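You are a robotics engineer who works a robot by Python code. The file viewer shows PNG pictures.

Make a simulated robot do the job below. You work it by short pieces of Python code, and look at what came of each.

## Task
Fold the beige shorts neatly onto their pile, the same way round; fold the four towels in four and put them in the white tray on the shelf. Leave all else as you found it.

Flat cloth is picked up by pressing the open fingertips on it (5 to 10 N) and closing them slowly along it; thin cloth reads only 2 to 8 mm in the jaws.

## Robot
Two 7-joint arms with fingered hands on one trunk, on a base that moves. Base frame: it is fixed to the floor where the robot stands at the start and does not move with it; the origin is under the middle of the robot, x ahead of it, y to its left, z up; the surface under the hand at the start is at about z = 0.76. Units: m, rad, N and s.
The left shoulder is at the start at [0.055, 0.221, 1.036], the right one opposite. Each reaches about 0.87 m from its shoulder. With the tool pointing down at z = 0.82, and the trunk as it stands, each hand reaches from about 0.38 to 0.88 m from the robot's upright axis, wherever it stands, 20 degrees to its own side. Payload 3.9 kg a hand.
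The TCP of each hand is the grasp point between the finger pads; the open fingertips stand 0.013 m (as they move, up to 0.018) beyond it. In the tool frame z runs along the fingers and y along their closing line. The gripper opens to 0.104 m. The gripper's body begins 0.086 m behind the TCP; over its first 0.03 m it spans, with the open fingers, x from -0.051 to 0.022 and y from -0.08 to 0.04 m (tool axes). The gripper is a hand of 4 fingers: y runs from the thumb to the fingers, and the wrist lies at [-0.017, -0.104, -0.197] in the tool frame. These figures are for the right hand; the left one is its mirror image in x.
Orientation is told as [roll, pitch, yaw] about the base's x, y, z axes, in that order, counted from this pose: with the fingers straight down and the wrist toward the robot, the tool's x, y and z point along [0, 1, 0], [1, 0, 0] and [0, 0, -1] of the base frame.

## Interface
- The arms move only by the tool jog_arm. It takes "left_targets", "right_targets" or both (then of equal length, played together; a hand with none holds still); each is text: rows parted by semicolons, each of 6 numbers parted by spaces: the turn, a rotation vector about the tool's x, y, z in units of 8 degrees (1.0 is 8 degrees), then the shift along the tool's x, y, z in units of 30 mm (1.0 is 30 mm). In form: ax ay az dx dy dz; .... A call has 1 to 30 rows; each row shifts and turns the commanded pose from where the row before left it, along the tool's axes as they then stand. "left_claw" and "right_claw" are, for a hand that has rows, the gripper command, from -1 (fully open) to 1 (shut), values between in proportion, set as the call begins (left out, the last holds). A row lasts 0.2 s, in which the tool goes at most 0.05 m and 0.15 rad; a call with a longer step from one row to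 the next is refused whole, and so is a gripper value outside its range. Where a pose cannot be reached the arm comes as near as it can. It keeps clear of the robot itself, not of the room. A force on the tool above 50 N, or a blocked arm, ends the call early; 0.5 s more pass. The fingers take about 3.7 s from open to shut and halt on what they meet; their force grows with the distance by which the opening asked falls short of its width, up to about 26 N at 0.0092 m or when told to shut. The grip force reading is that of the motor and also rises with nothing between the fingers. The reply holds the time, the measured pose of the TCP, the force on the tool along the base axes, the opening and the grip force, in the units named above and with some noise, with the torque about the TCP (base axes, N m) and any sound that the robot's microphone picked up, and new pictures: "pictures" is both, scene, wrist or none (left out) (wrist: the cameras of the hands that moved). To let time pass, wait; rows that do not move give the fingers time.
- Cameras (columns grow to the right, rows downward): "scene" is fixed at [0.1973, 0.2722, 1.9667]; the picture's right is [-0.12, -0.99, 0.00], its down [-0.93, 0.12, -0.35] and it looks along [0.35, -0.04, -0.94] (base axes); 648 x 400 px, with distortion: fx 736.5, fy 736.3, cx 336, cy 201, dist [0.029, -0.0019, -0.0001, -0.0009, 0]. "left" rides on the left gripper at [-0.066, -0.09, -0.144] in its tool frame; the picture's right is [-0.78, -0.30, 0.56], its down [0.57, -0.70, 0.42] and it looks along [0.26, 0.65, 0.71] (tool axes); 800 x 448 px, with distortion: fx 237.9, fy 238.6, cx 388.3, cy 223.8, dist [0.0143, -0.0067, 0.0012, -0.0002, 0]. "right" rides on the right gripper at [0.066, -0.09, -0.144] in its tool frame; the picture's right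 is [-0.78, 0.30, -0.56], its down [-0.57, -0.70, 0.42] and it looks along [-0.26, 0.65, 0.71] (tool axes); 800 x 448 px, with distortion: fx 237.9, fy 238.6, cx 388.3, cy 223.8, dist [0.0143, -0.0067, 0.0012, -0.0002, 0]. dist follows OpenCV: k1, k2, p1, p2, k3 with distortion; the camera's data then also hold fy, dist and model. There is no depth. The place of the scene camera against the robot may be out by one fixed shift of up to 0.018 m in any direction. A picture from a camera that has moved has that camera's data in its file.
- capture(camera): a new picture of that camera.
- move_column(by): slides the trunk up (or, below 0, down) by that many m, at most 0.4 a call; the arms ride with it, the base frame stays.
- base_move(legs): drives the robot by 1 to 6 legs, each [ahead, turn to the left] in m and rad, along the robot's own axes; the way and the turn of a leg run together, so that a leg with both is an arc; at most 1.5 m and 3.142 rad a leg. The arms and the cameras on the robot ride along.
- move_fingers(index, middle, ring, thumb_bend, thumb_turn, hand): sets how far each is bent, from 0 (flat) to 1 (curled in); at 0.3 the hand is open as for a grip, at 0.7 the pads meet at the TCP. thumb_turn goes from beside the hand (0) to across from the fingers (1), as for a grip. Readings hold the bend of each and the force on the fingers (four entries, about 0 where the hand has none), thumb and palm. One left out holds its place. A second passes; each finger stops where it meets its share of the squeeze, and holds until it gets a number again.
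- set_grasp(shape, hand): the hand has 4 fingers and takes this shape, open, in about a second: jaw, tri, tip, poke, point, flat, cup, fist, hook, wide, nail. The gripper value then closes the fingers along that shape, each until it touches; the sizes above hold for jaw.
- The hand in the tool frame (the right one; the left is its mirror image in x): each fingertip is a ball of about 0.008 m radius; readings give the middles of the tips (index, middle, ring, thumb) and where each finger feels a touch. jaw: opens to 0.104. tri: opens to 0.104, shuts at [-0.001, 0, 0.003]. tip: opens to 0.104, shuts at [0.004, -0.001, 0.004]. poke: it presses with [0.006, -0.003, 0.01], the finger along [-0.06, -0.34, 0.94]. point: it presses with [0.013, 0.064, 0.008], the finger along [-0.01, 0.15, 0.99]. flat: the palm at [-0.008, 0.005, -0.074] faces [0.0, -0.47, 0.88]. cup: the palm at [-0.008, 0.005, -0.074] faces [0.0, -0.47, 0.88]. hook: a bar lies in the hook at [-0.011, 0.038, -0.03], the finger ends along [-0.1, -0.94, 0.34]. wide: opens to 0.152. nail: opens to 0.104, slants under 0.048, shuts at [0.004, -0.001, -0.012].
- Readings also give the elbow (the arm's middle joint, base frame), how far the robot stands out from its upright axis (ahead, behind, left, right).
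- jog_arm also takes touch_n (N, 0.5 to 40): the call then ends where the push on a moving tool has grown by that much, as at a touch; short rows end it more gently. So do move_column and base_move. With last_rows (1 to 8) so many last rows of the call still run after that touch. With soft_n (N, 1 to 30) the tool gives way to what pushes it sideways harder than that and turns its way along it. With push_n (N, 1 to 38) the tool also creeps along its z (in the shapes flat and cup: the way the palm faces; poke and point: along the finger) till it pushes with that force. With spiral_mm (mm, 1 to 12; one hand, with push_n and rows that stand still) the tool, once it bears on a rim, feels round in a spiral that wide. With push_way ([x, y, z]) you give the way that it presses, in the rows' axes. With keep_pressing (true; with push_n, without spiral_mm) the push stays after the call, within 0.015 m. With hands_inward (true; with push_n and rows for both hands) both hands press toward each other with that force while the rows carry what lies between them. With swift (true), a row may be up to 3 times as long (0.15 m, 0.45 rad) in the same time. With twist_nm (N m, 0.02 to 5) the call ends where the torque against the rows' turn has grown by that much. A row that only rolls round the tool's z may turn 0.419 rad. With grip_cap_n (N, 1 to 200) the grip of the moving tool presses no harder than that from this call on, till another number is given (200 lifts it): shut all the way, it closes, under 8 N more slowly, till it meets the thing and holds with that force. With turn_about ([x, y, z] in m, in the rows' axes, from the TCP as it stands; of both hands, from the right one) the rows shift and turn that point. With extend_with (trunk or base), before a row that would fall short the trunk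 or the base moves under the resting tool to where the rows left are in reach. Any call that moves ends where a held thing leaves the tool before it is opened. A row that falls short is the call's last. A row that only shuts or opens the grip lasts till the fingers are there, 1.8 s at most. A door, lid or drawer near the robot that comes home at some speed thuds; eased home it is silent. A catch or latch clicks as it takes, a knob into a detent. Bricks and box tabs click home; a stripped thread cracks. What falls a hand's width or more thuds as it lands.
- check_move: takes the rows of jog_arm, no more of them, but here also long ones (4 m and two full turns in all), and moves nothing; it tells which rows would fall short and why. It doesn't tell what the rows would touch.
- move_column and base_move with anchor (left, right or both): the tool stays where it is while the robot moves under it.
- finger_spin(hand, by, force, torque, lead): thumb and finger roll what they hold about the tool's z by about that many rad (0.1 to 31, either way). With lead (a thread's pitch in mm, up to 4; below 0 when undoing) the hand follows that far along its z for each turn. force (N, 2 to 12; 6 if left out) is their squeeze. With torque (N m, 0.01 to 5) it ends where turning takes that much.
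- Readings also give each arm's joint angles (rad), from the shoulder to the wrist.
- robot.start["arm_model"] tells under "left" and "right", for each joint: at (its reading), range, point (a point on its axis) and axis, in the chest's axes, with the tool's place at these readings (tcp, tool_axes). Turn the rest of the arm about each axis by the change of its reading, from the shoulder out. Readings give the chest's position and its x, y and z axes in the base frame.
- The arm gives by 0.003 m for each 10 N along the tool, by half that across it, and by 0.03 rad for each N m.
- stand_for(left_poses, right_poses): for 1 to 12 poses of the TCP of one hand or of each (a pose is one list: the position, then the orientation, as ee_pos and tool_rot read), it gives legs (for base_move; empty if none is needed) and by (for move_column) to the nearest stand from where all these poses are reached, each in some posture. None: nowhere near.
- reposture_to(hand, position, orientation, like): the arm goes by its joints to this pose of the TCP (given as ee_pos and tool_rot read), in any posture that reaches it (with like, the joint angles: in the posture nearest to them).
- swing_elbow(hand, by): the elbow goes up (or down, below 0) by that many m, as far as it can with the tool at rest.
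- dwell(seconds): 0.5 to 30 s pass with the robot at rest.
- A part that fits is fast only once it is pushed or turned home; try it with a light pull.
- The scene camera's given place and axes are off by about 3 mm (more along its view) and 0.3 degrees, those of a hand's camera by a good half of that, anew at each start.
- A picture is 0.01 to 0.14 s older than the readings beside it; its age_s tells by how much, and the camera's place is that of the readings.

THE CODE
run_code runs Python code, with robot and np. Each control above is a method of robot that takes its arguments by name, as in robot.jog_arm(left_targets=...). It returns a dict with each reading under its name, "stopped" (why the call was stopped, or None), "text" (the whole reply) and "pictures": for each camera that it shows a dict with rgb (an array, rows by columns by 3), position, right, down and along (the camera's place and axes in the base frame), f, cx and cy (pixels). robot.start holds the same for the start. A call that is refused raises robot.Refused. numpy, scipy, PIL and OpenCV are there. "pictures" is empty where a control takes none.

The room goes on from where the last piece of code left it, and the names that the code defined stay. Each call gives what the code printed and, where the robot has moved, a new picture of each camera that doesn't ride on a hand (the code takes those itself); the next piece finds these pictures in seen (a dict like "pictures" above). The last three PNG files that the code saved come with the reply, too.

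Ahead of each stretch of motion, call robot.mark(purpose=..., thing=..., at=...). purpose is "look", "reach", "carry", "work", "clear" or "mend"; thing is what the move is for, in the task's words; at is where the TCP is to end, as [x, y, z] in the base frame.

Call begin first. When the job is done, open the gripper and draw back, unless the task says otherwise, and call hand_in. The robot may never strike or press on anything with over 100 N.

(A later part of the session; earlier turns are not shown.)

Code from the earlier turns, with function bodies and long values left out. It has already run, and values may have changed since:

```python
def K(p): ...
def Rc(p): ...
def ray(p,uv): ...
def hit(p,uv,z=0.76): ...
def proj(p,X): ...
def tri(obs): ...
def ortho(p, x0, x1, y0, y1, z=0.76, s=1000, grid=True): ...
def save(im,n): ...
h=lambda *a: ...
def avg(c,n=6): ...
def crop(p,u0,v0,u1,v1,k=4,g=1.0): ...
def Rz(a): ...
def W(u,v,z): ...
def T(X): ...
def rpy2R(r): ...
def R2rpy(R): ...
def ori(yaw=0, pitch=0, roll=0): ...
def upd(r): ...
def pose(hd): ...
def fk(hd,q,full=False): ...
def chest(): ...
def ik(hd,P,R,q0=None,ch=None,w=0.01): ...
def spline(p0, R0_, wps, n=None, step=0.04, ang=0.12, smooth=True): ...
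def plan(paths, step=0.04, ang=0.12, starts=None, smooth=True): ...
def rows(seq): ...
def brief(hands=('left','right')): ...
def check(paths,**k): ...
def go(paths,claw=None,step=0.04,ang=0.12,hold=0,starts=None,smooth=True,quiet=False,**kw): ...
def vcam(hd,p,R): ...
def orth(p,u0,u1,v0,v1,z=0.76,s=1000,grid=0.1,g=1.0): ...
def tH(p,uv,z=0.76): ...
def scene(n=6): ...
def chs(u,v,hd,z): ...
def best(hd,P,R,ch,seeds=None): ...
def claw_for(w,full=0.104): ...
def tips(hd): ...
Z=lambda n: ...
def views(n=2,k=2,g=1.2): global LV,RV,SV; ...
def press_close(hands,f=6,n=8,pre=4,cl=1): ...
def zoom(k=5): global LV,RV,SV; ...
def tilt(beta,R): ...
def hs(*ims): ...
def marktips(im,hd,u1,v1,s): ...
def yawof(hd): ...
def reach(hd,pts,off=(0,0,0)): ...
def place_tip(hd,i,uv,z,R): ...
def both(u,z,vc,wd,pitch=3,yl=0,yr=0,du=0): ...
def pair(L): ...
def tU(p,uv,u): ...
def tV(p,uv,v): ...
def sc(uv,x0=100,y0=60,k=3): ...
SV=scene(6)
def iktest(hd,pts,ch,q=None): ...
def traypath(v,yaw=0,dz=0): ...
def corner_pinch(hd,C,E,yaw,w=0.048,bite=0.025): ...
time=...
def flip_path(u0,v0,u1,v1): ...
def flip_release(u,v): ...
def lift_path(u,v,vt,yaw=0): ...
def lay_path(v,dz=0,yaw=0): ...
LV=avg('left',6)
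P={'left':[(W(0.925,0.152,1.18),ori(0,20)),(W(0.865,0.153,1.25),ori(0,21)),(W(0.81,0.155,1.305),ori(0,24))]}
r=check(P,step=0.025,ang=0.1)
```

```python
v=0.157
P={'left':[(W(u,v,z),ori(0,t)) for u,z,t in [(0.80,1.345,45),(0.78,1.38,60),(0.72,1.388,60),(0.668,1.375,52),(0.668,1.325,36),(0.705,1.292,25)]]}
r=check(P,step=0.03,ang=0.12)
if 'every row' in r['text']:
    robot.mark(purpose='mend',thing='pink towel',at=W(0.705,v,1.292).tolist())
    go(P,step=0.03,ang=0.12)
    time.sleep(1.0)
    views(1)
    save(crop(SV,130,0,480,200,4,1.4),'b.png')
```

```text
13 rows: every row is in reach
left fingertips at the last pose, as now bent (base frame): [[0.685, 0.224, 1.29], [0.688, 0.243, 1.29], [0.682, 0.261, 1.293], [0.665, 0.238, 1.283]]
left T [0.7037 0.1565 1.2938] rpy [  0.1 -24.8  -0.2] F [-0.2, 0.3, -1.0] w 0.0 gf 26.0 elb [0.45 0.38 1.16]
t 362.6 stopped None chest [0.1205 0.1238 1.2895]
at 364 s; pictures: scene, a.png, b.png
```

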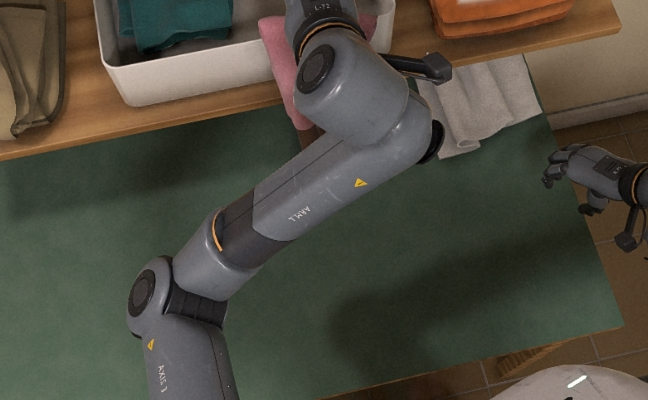

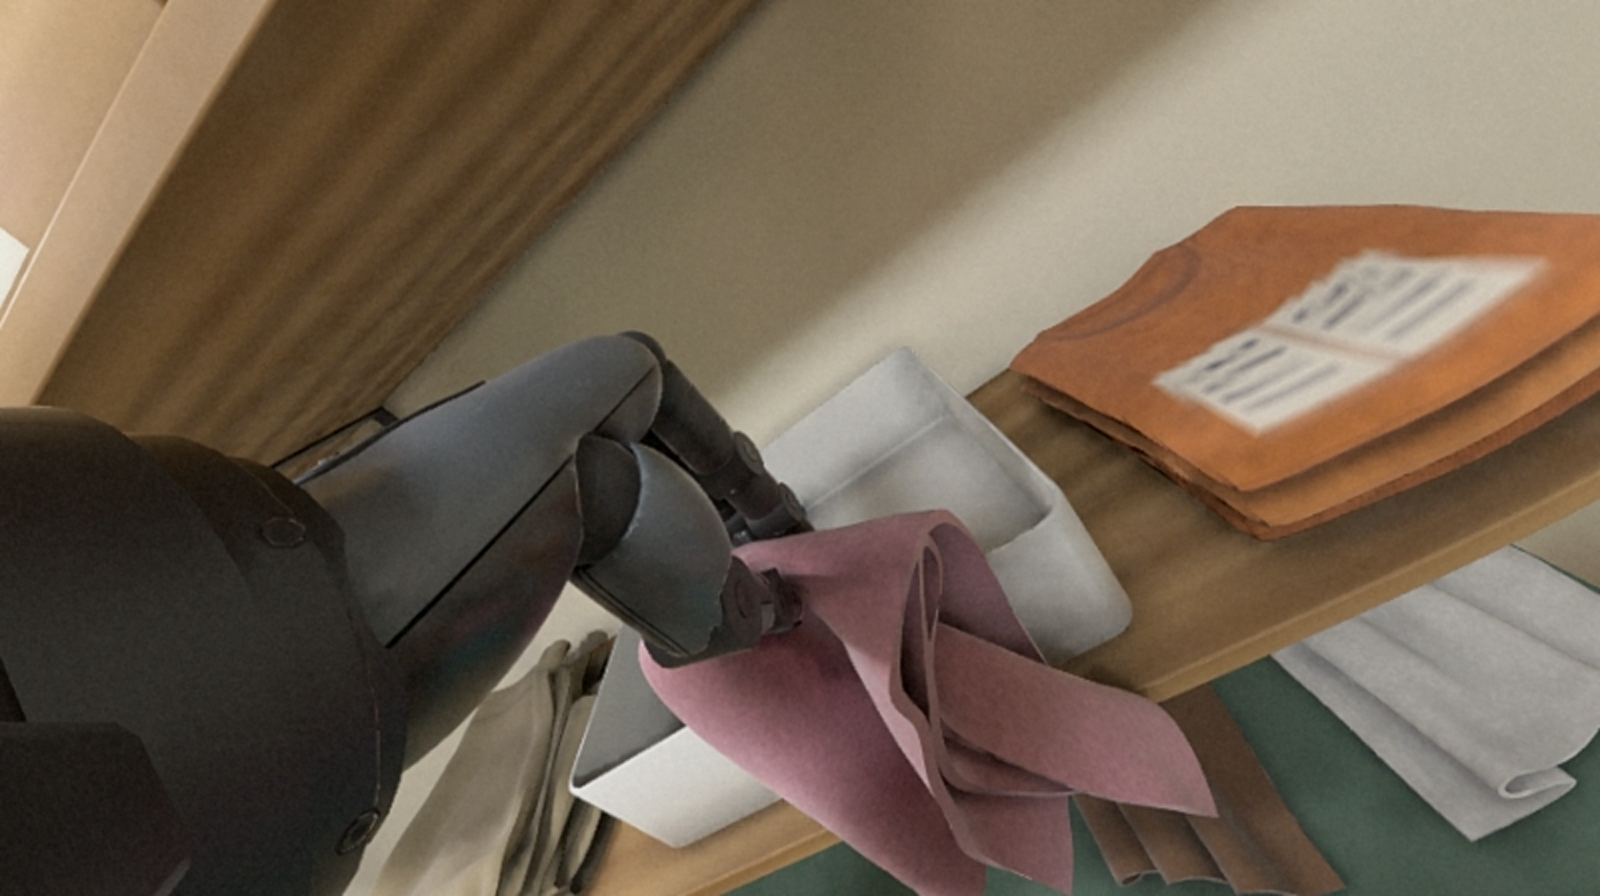

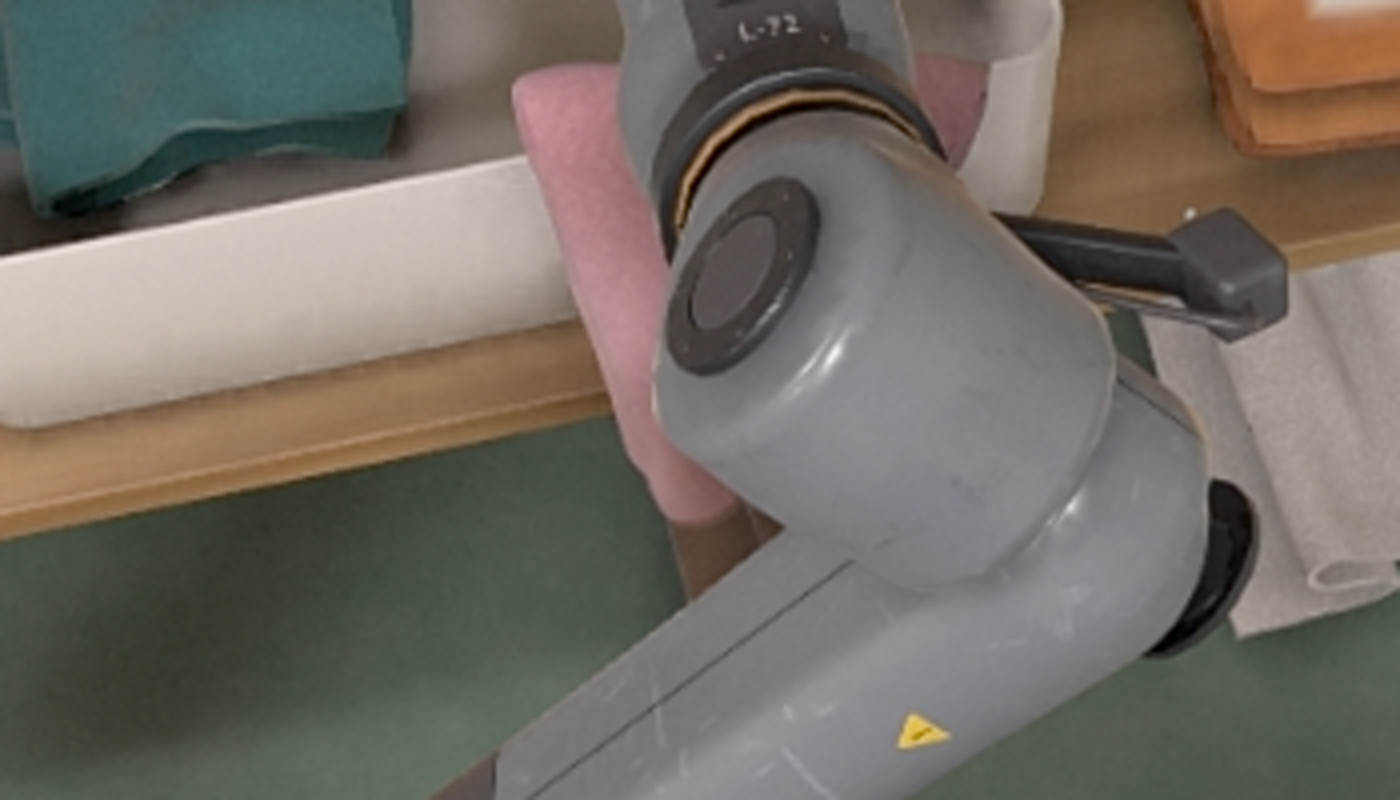

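```python
P={'left':[(W(u,v,z),ori(0,t)) for u,z,t in [(0.755,1.278,22),(0.795,1.248,20),(0.825,1.215,18),(0.85,1.19,17)]]}
r=check(P,step=0.02,ang=0.12)
if 'every row' in r['text']:
    robot.mark(purpose='carry',thing='pink towel',at=W(0.96,v,1.134).tolist())
    go(P,step=0.018,ang=0.12)
    time.sleep(0.5)
    views(2)
    save(crop(SV,130,0,480,200,4,1.4),'b.png')
```

```text
10 rows: every row is in reach
left fingertips at the last pose, as now bent (base frame): [[0.829, 0.241, 1.186], [0.833, 0.26, 1.185], [0.827, 0.278, 1.189], [0.809, 0.255, 1.181]]
left T [0.8512 0.1567 1.1895] rpy [  0.2 -16.9   0.2] F [0.2, 0.6, -0.4] w 0.0 gf 26.1 elb [0.46 0.36 1.17]
t 368.1 stopped None chest [0.121  0.1237 1.2895]
at 368 s; pictures: scene, a.png, b.png
```

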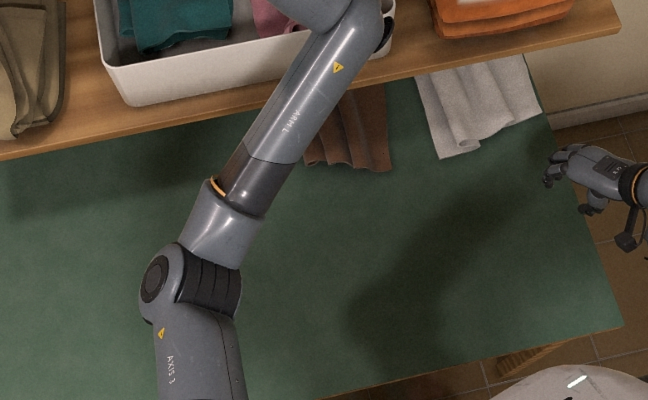

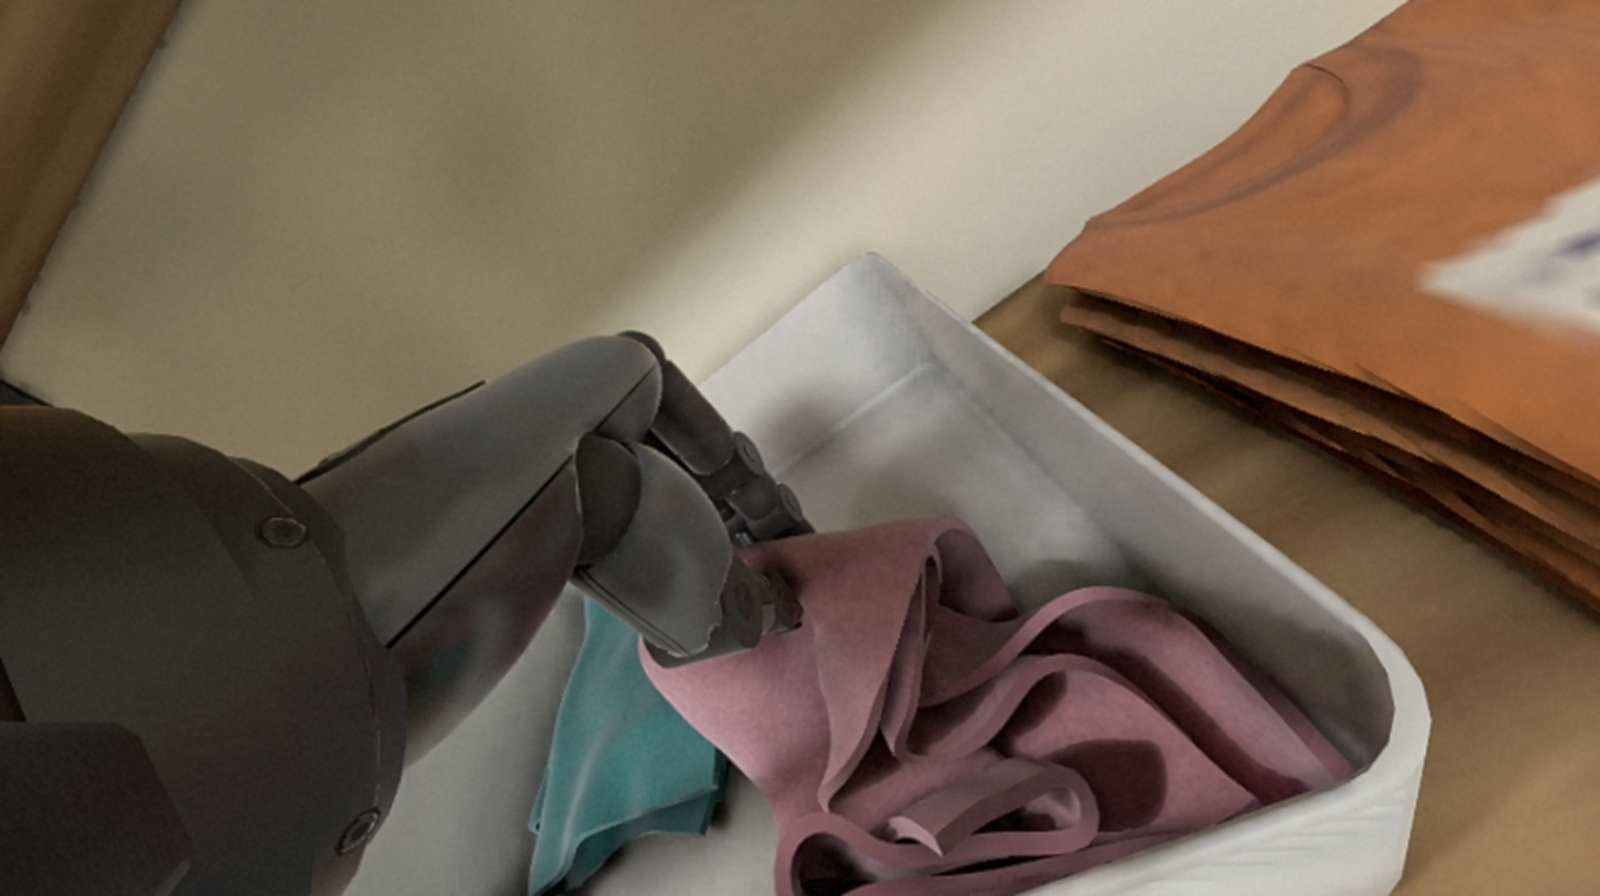

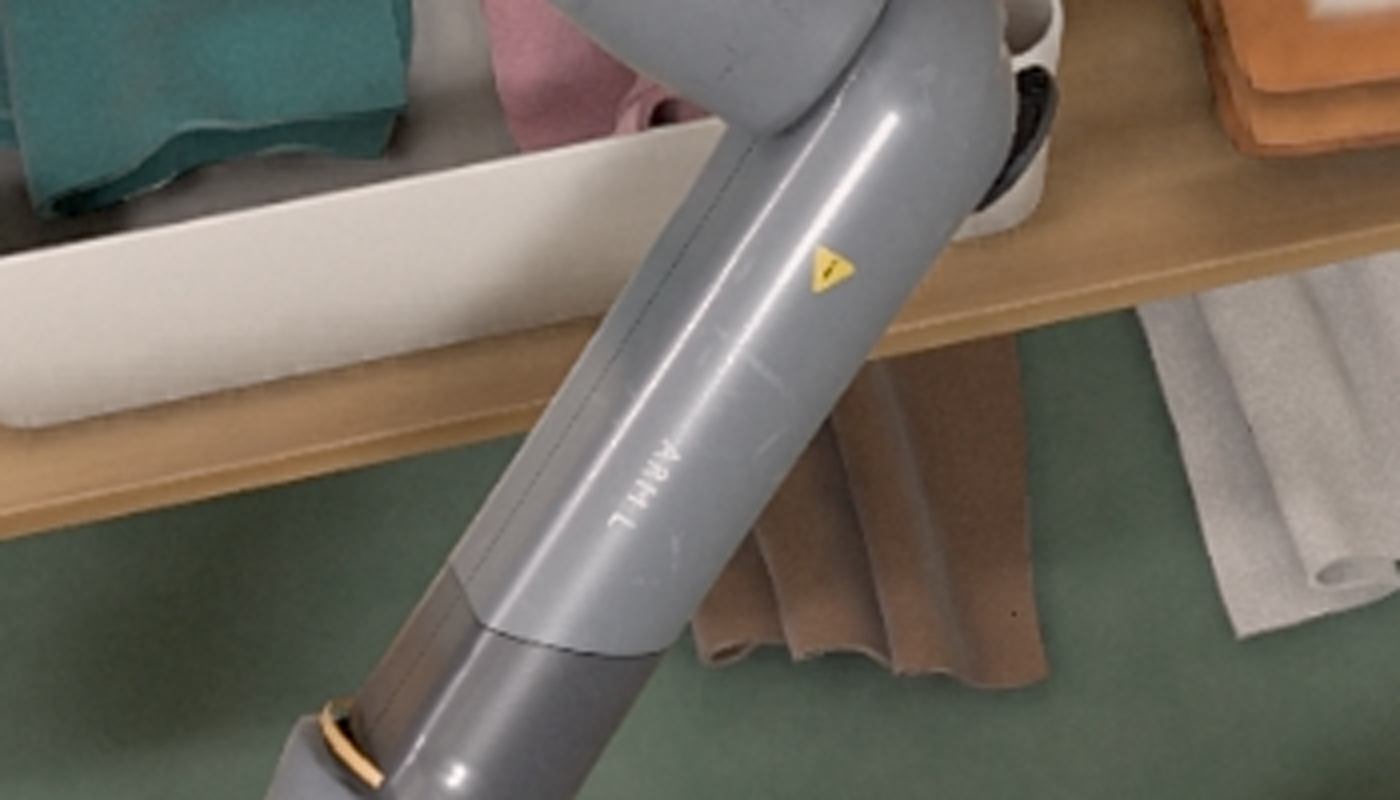

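```python
P={'left':[(W(u,v,z),ori(0,t)) for u,z,t in [(0.89,1.165,17),(0.93,1.148,18),(0.96,1.137,20)]]}
r=check(P,step=0.02,ang=0.12)
if 'every row' in r['text']:
    go(P,step=0.018,ang=0.12)
    time.sleep(0.5)
    views(3,g=1.6)
    save(crop(SV,130,0,430,130,4,1.4),'b.png')
```

```text
7 rows: every row is in reach
left fingertips at the last pose, as now bent (base frame): [[0.937, 0.253, 1.133], [0.941, 0.271, 1.133], [0.936, 0.29, 1.136], [0.917, 0.267, 1.128]]
left T [0.9591 0.1567 1.1369] rpy [ -0.2 -19.9  -0.3] F [-0.4, 0.2, 0.0] w 0.0 gf 26.2 elb [0.48 0.31 1.22]
t 370.4 stopped None chest [0.1208 0.1239 1.29  ]
at 370 s; pictures: scene, a.png, b.png
```

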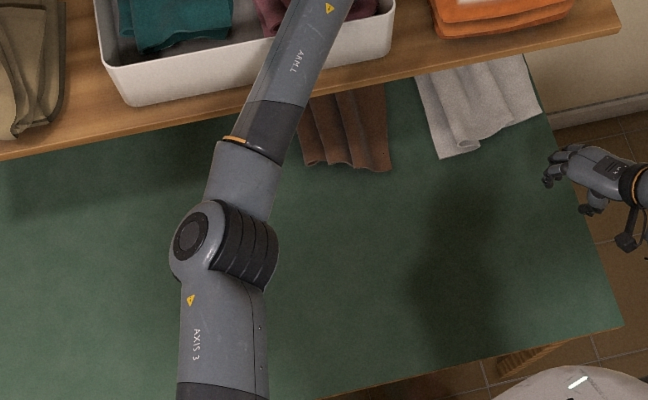

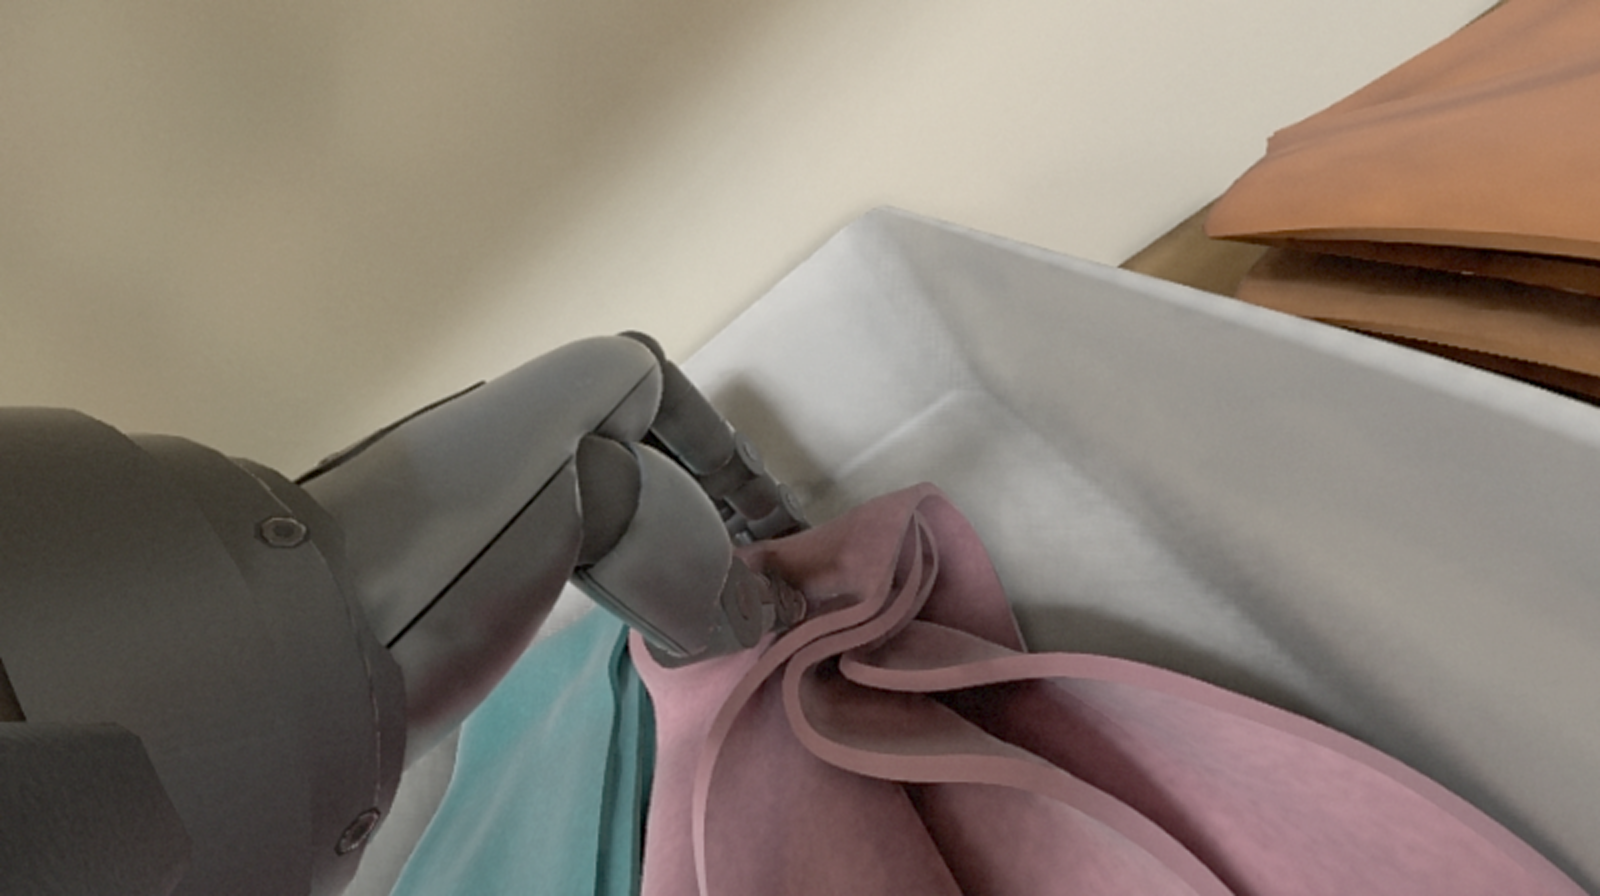

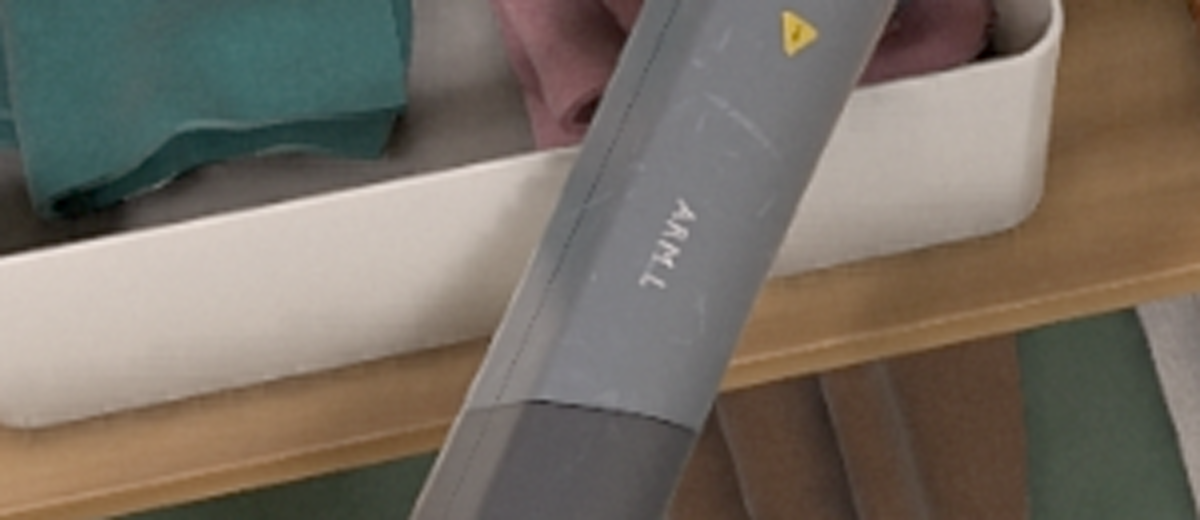

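```python
go({'left':[(W(0.971,v,1.134),ori(0,22))]},step=0.01)
robot.mark(purpose='clear',thing='pink towel',at=W(0.87,v,1.25).tolist())
upd(robot.jog_arm(left_targets=Z(4),left_claw=claw_for(0.032)));brief(['left']);print(tips('left').round(3))
A=avg('left',2)
go({'left':[(W(0.966,v,1.175),ori(0,23)),(W(0.93,v+0.01,1.225),ori(0,22)),(W(0.87,v+0.03,1.25),ori(0,18))]},step=0.025)
views(4,g=1.6)
save(crop(A,0,0,800,448,2,1.6),'b.png')
save(crop(SV,130,0,430,130,4,1.5),'c.png')
```

```text
left T [0.9711 0.1573 1.1341] rpy [ -0.  -22.1  -0. ] F [-0.6, 0.5, 1.2] w 0.0 gf 26.0 elb [0.48 0.31 1.22]
t 371.3 stopped None chest [0.1209 0.1239 1.29  ]
left T [0.9713 0.1573 1.1342] rpy [ -0.1 -22.1  -0. ] F [0.8, -0.1, 1.3] w 0.0339 gf 0.1 elb [0.48 0.31 1.22]
t 373.1 stopped None chest [0.1211 0.1237 1.29  ]
[[0.995 0.148 1.14 ]
 [0.995 0.167 1.139]
 [0.994 0.189 1.144]
 [0.947 0.157 1.122]]
left T [0.8701 0.1868 1.2502] rpy [  0.  -18.5   0.1] F [0.2, 0.4, -0.8] w 0.0328 gf 0.0 elb [0.48 0.37 1.2 ]
t 375.0 stopped None chest [0.1207 0.1243 1.2886]
at 375 s; pictures: scene, a.png, b.png, c.png
```

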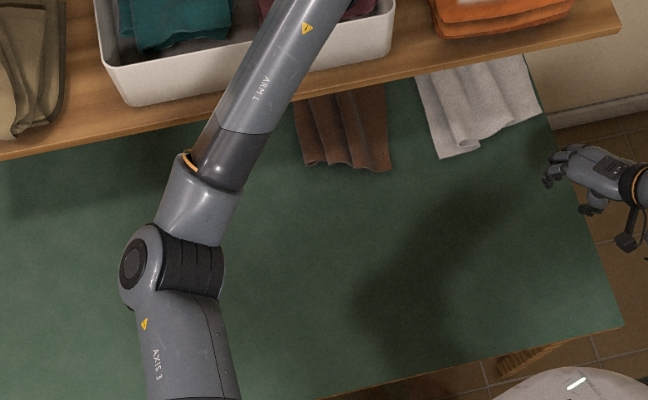

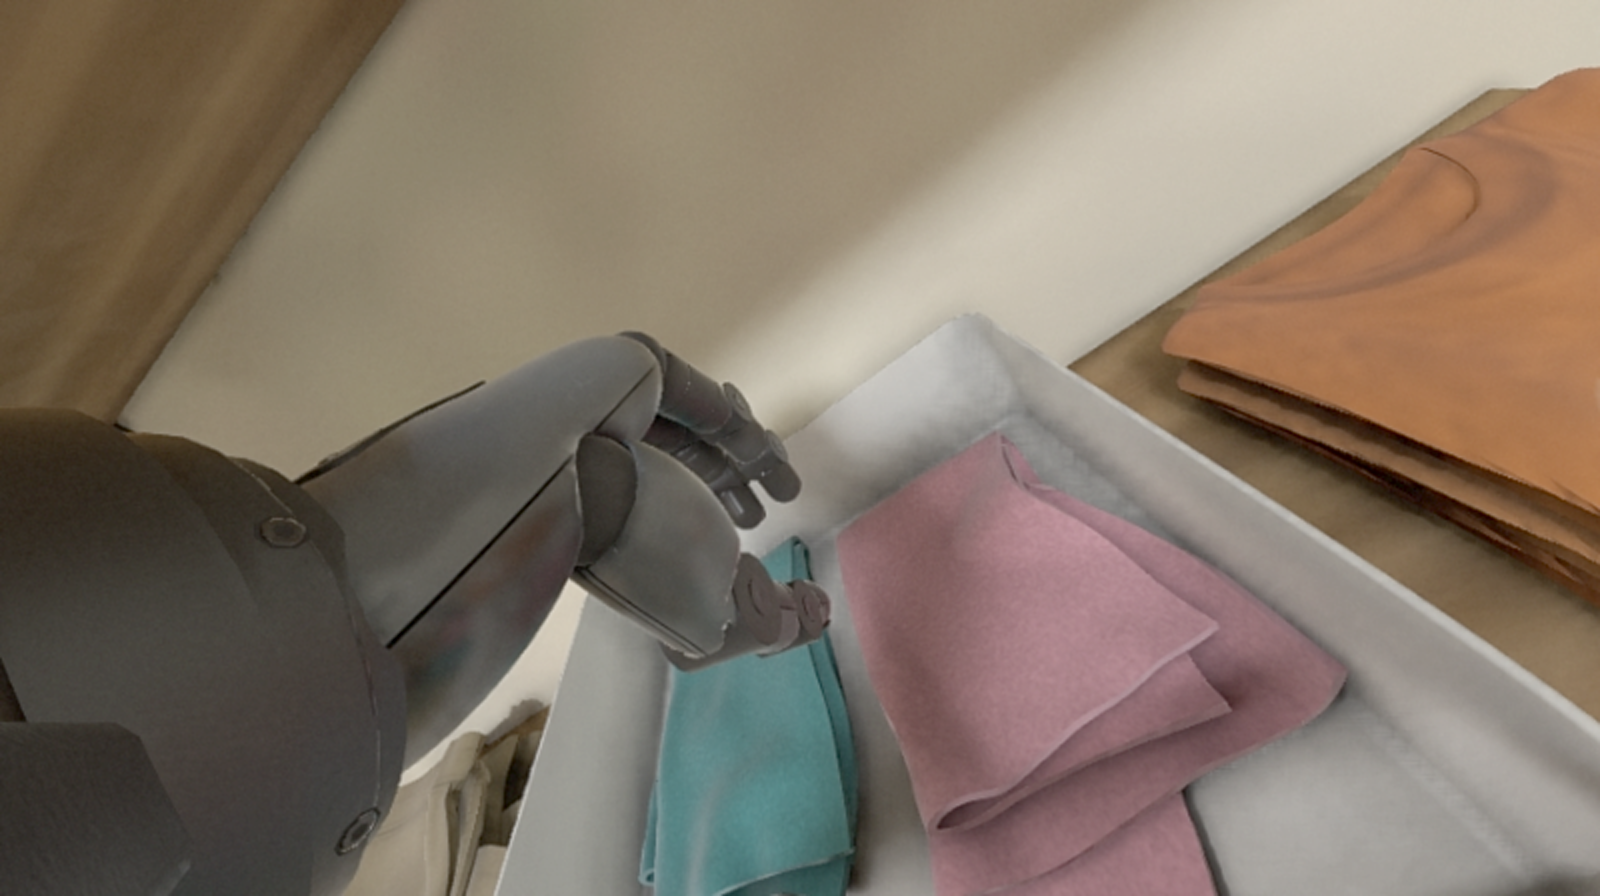

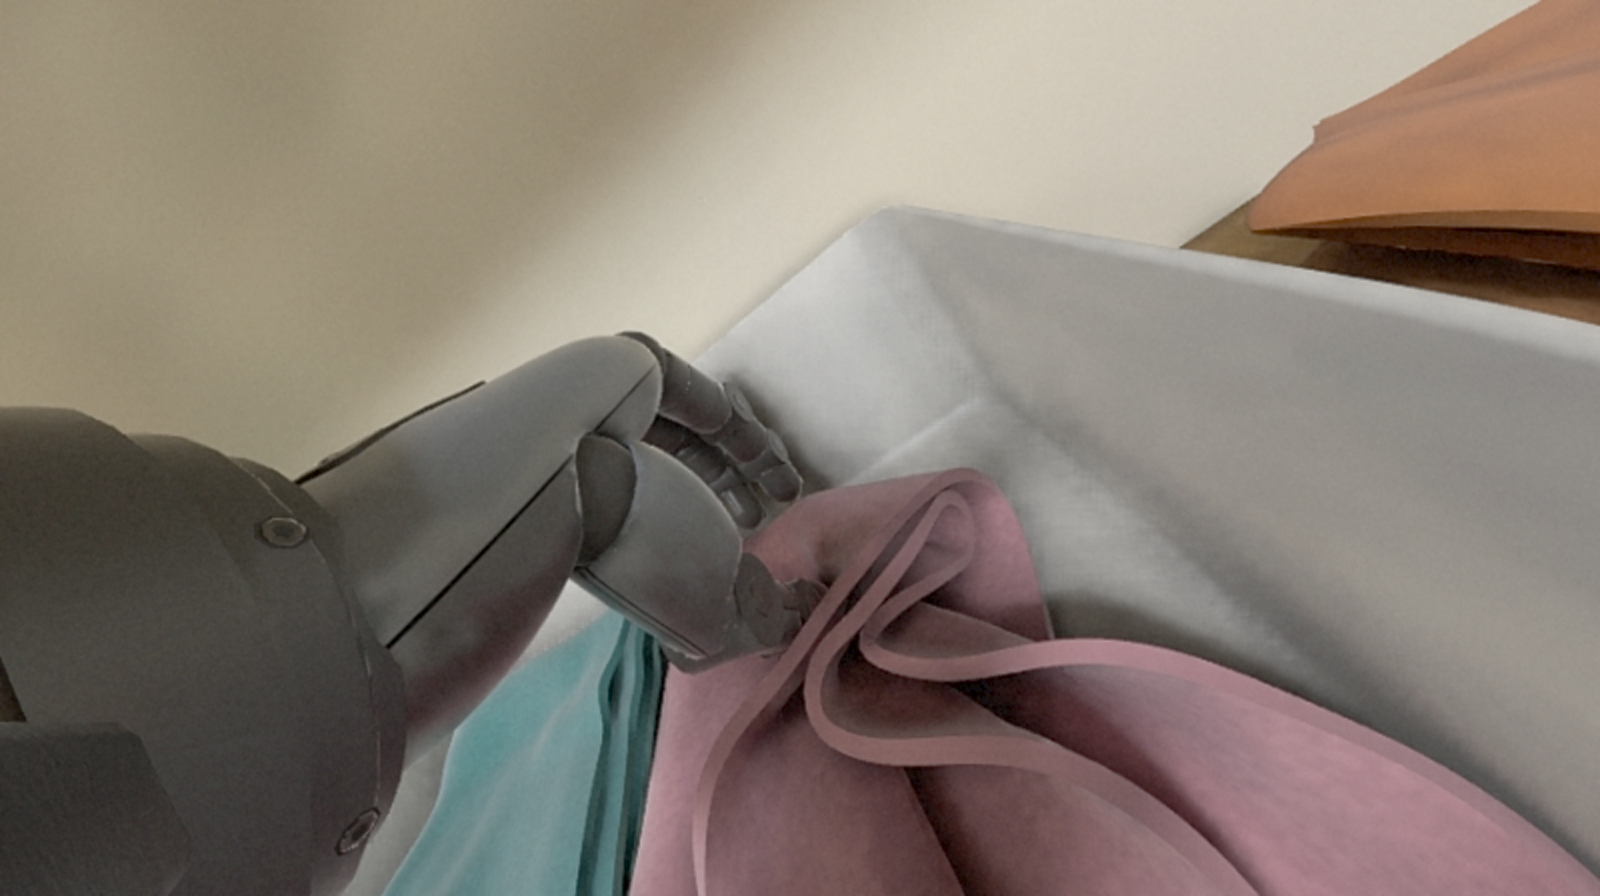

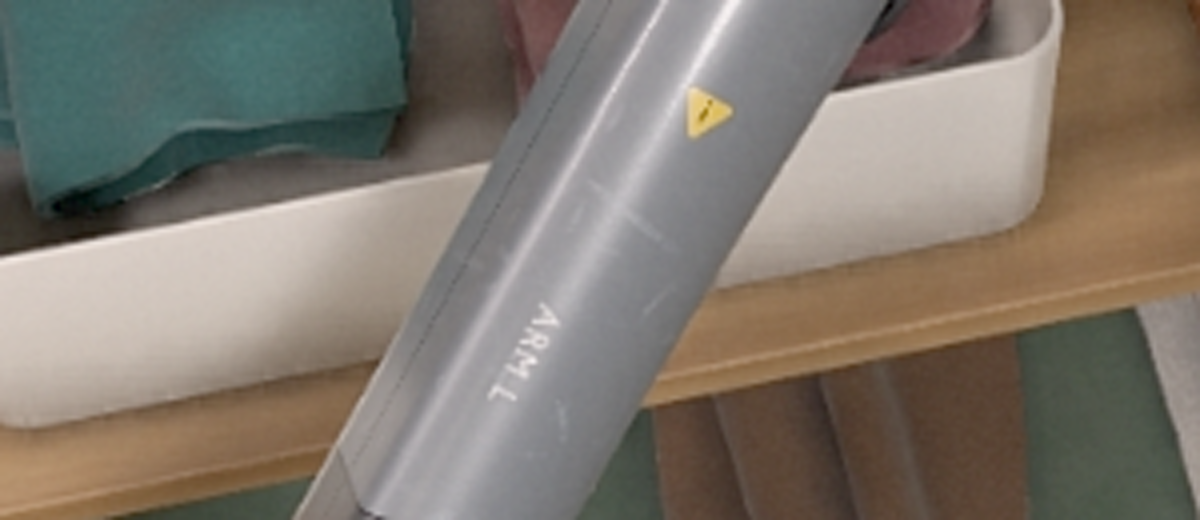

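```python
LV=avg('left',8)
save(orth(LV,0.74,1.06,0.02,0.44,1.11,2800,0.05,1.8),'a.png')
save(crop(LV,400,200,700,448,4,1.9),'b.png')
```

```text
at 375 s; pictures: a.png, b.png
```

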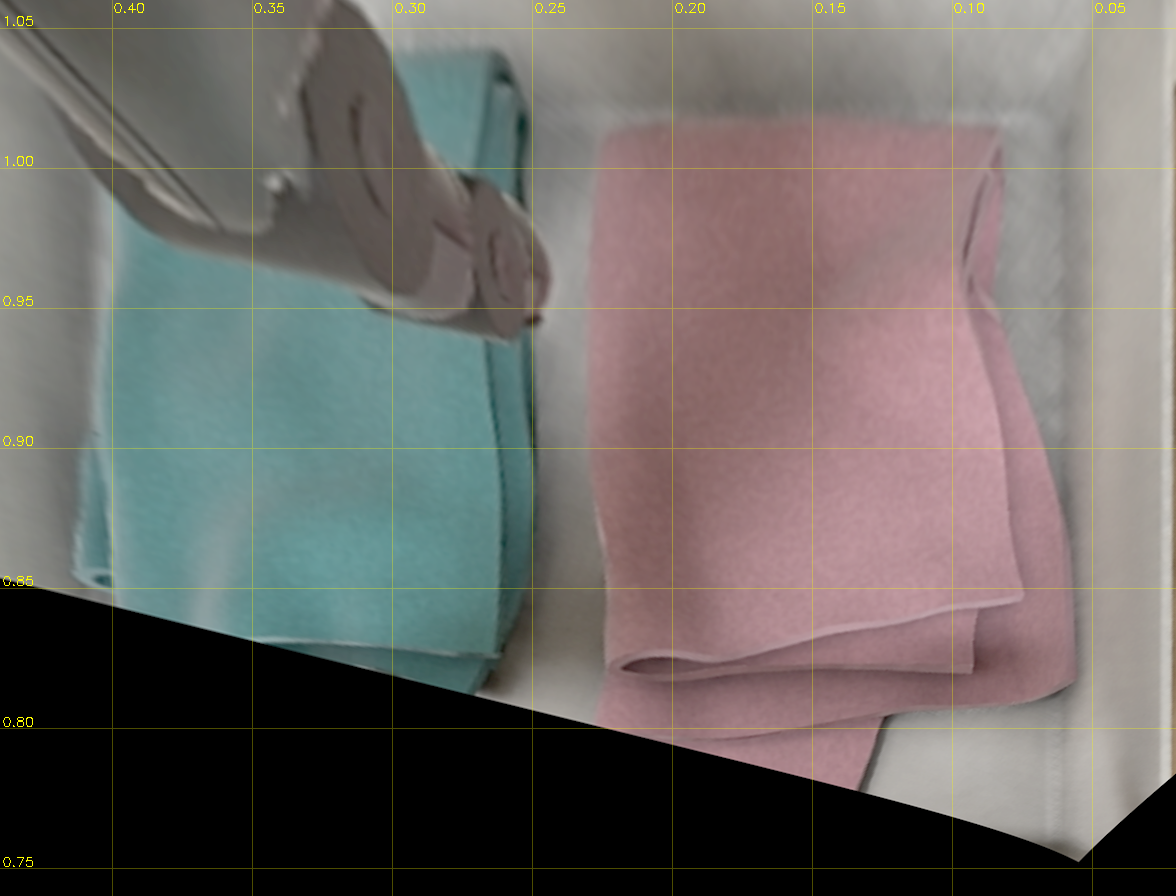

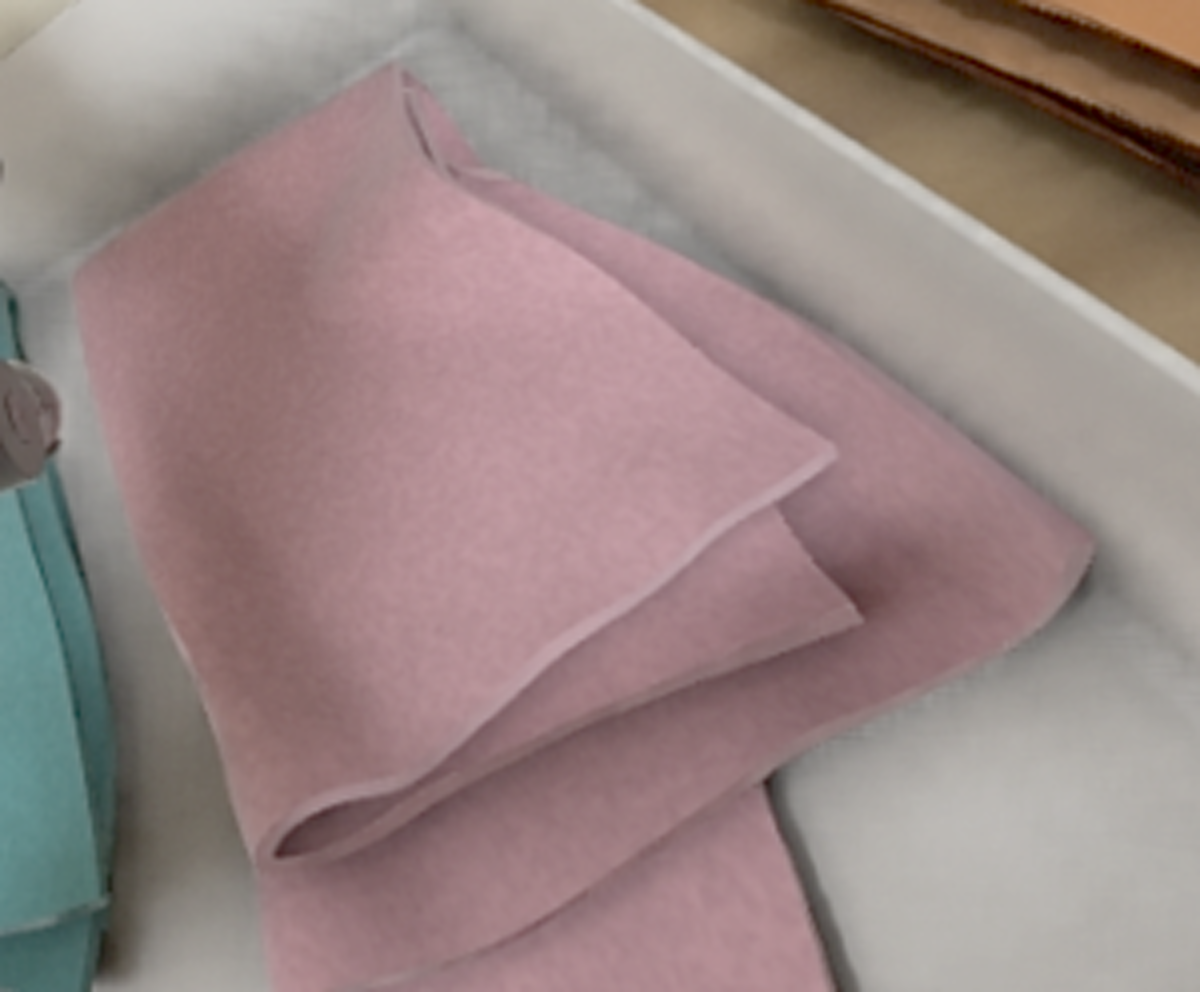

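```python
P={'left':[(W(0.84,0.225,1.185),ori(0,-10))]}
r=check(P,step=0.03,ang=0.12)
if 'every row' in r['text']:
    robot.mark(purpose='look',thing='pink towel',at=W(0.84,0.225,1.185).tolist())
    go(P,step=0.03,ang=0.12)
    LV=avg('left',8)
    save(crop(LV,0,0,800,448,2,1.7),'a.png')
    save(orth(LV,0.74,1.06,0.02,0.44,1.11,2800,0.05,1.8),'b.png')
```

```text
5 rows: every row is in reach
left fingertips at the last pose, as now bent (base frame): [[0.834, 0.307, 1.176], [0.832, 0.327, 1.176], [0.83, 0.348, 1.18], [0.785, 0.311, 1.186]]
left T [0.8399 0.2242 1.1846] rpy [ 0.3 10.4 -0. ] F [0.2, 0.6, -0.6] w 0.0328 gf 0.1 elb [0.49 0.36 1.23]
t 376.5 stopped None chest [0.1216 0.1235 1.2887]
at 376 s; pictures: scene, a.png, b.png
```

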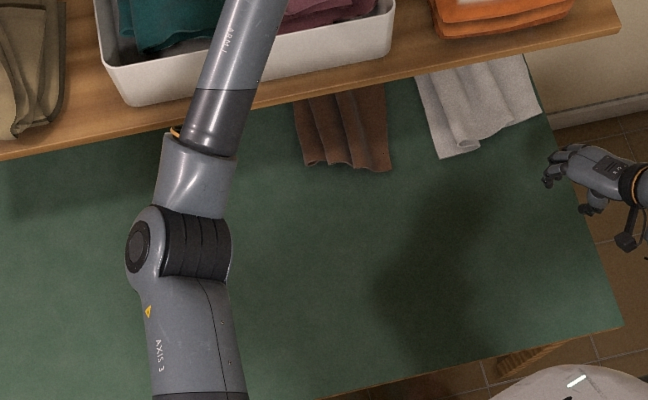

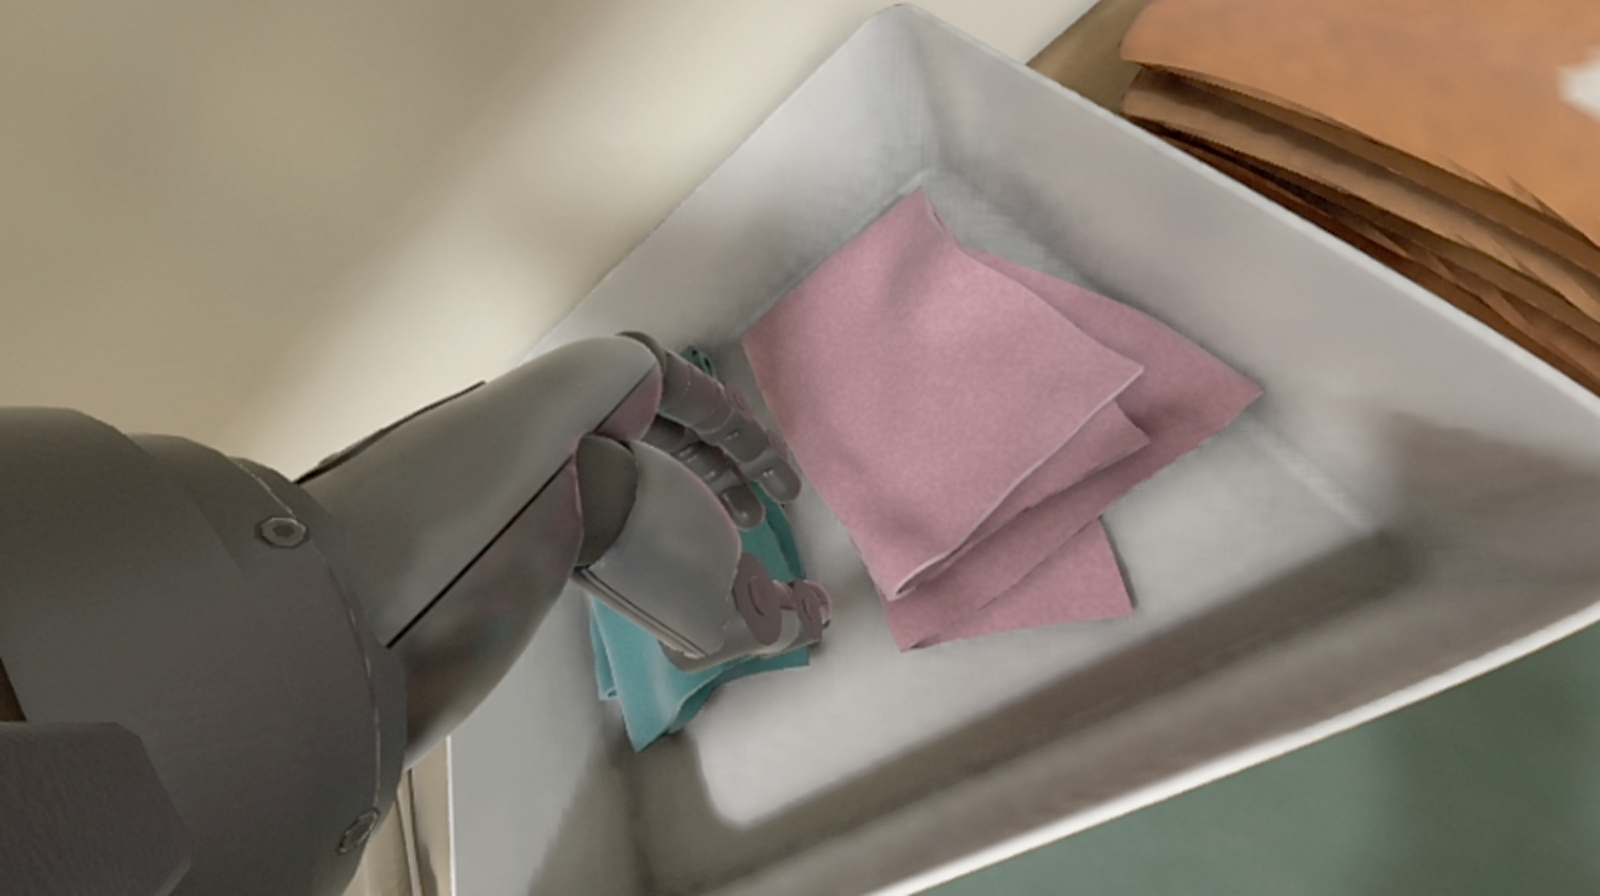

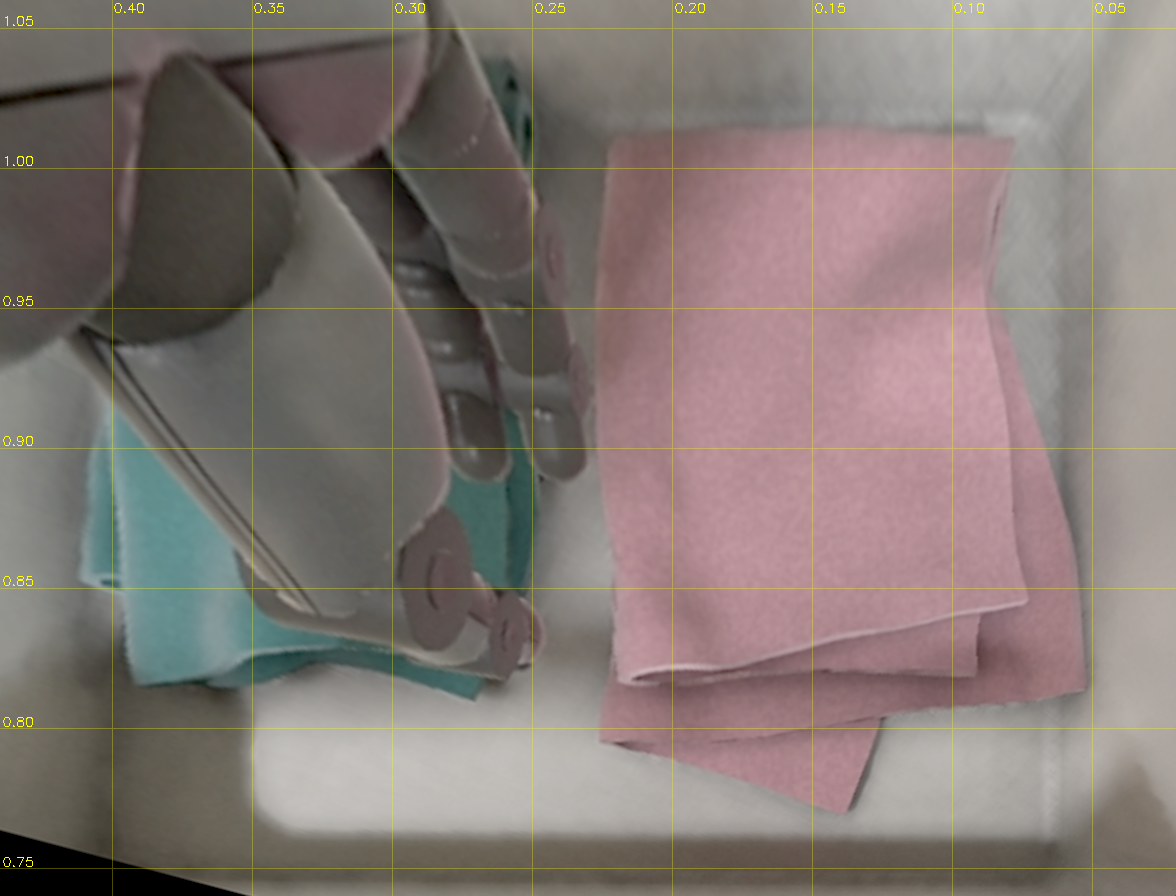

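```python
RP=ori(-88,12)
tip=np.array([-0.006,-0.003,0.01])
def tipto(u,v,z,R=RP): return (W(u,v,z)-R@tip,R)
P={'left':[(W(0.83,0.20,1.19),ori(-40,2)),tipto(0.80,0.16,1.16,ori(-80,11)),tipto(0.786,0.148,1.125)]}
P2={'left':P['left']+[tipto(0.786,0.148,1.103),tipto(0.792,0.095,1.103)]}
r=check(P2,step=0.03,ang=0.13)
iktest('left',[(T(p),R) for p,R in P2['left']],None)
```

```text
16 rows: every row is in reach
left fingertips at the last pose, as now bent (base frame): [[0.778, 0.154, 1.115], [0.797, 0.157, 1.115], [0.818, 0.161, 1.119], [0.779, 0.203, 1.106]]
   [0.83 0.2  1.19] err 0.0 0.0 q [ 1.1   0.34 -0.31  1.34  0.81 -1.53 -0.06] elb [0.47 0.39 1.2 ] wr [0.76 0.28 1.38]
   [0.806 0.16  1.17 ] err 0.0 0.0 q [ 1.14  0.27 -0.16  1.13  1.21 -1.61 -0.77] elb [0.48 0.37 1.21] wr [0.8  0.3  1.34]
   [0.792 0.147 1.135] err 0.0 0.0 q [ 1.11  0.24 -0.17  1.09  1.26 -1.63 -0.92] elb [0.48 0.36 1.2 ] wr [0.8  0.29 1.31]
   [0.792 0.147 1.113] err 0.0 0.0 q [ 1.08  0.23 -0.19  1.08  1.25 -1.61 -0.94] elb [0.47 0.36 1.19] wr [0.8  0.29 1.28]
   [0.798 0.094 1.113] err 0.0 0.0 q [ 1.16  0.15 -0.23  0.96  1.23 -1.53 -0.94] elb [0.48 0.33 1.2 ] wr [0.81 0.24 1.28]
at 376 s; pictures: scene
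```

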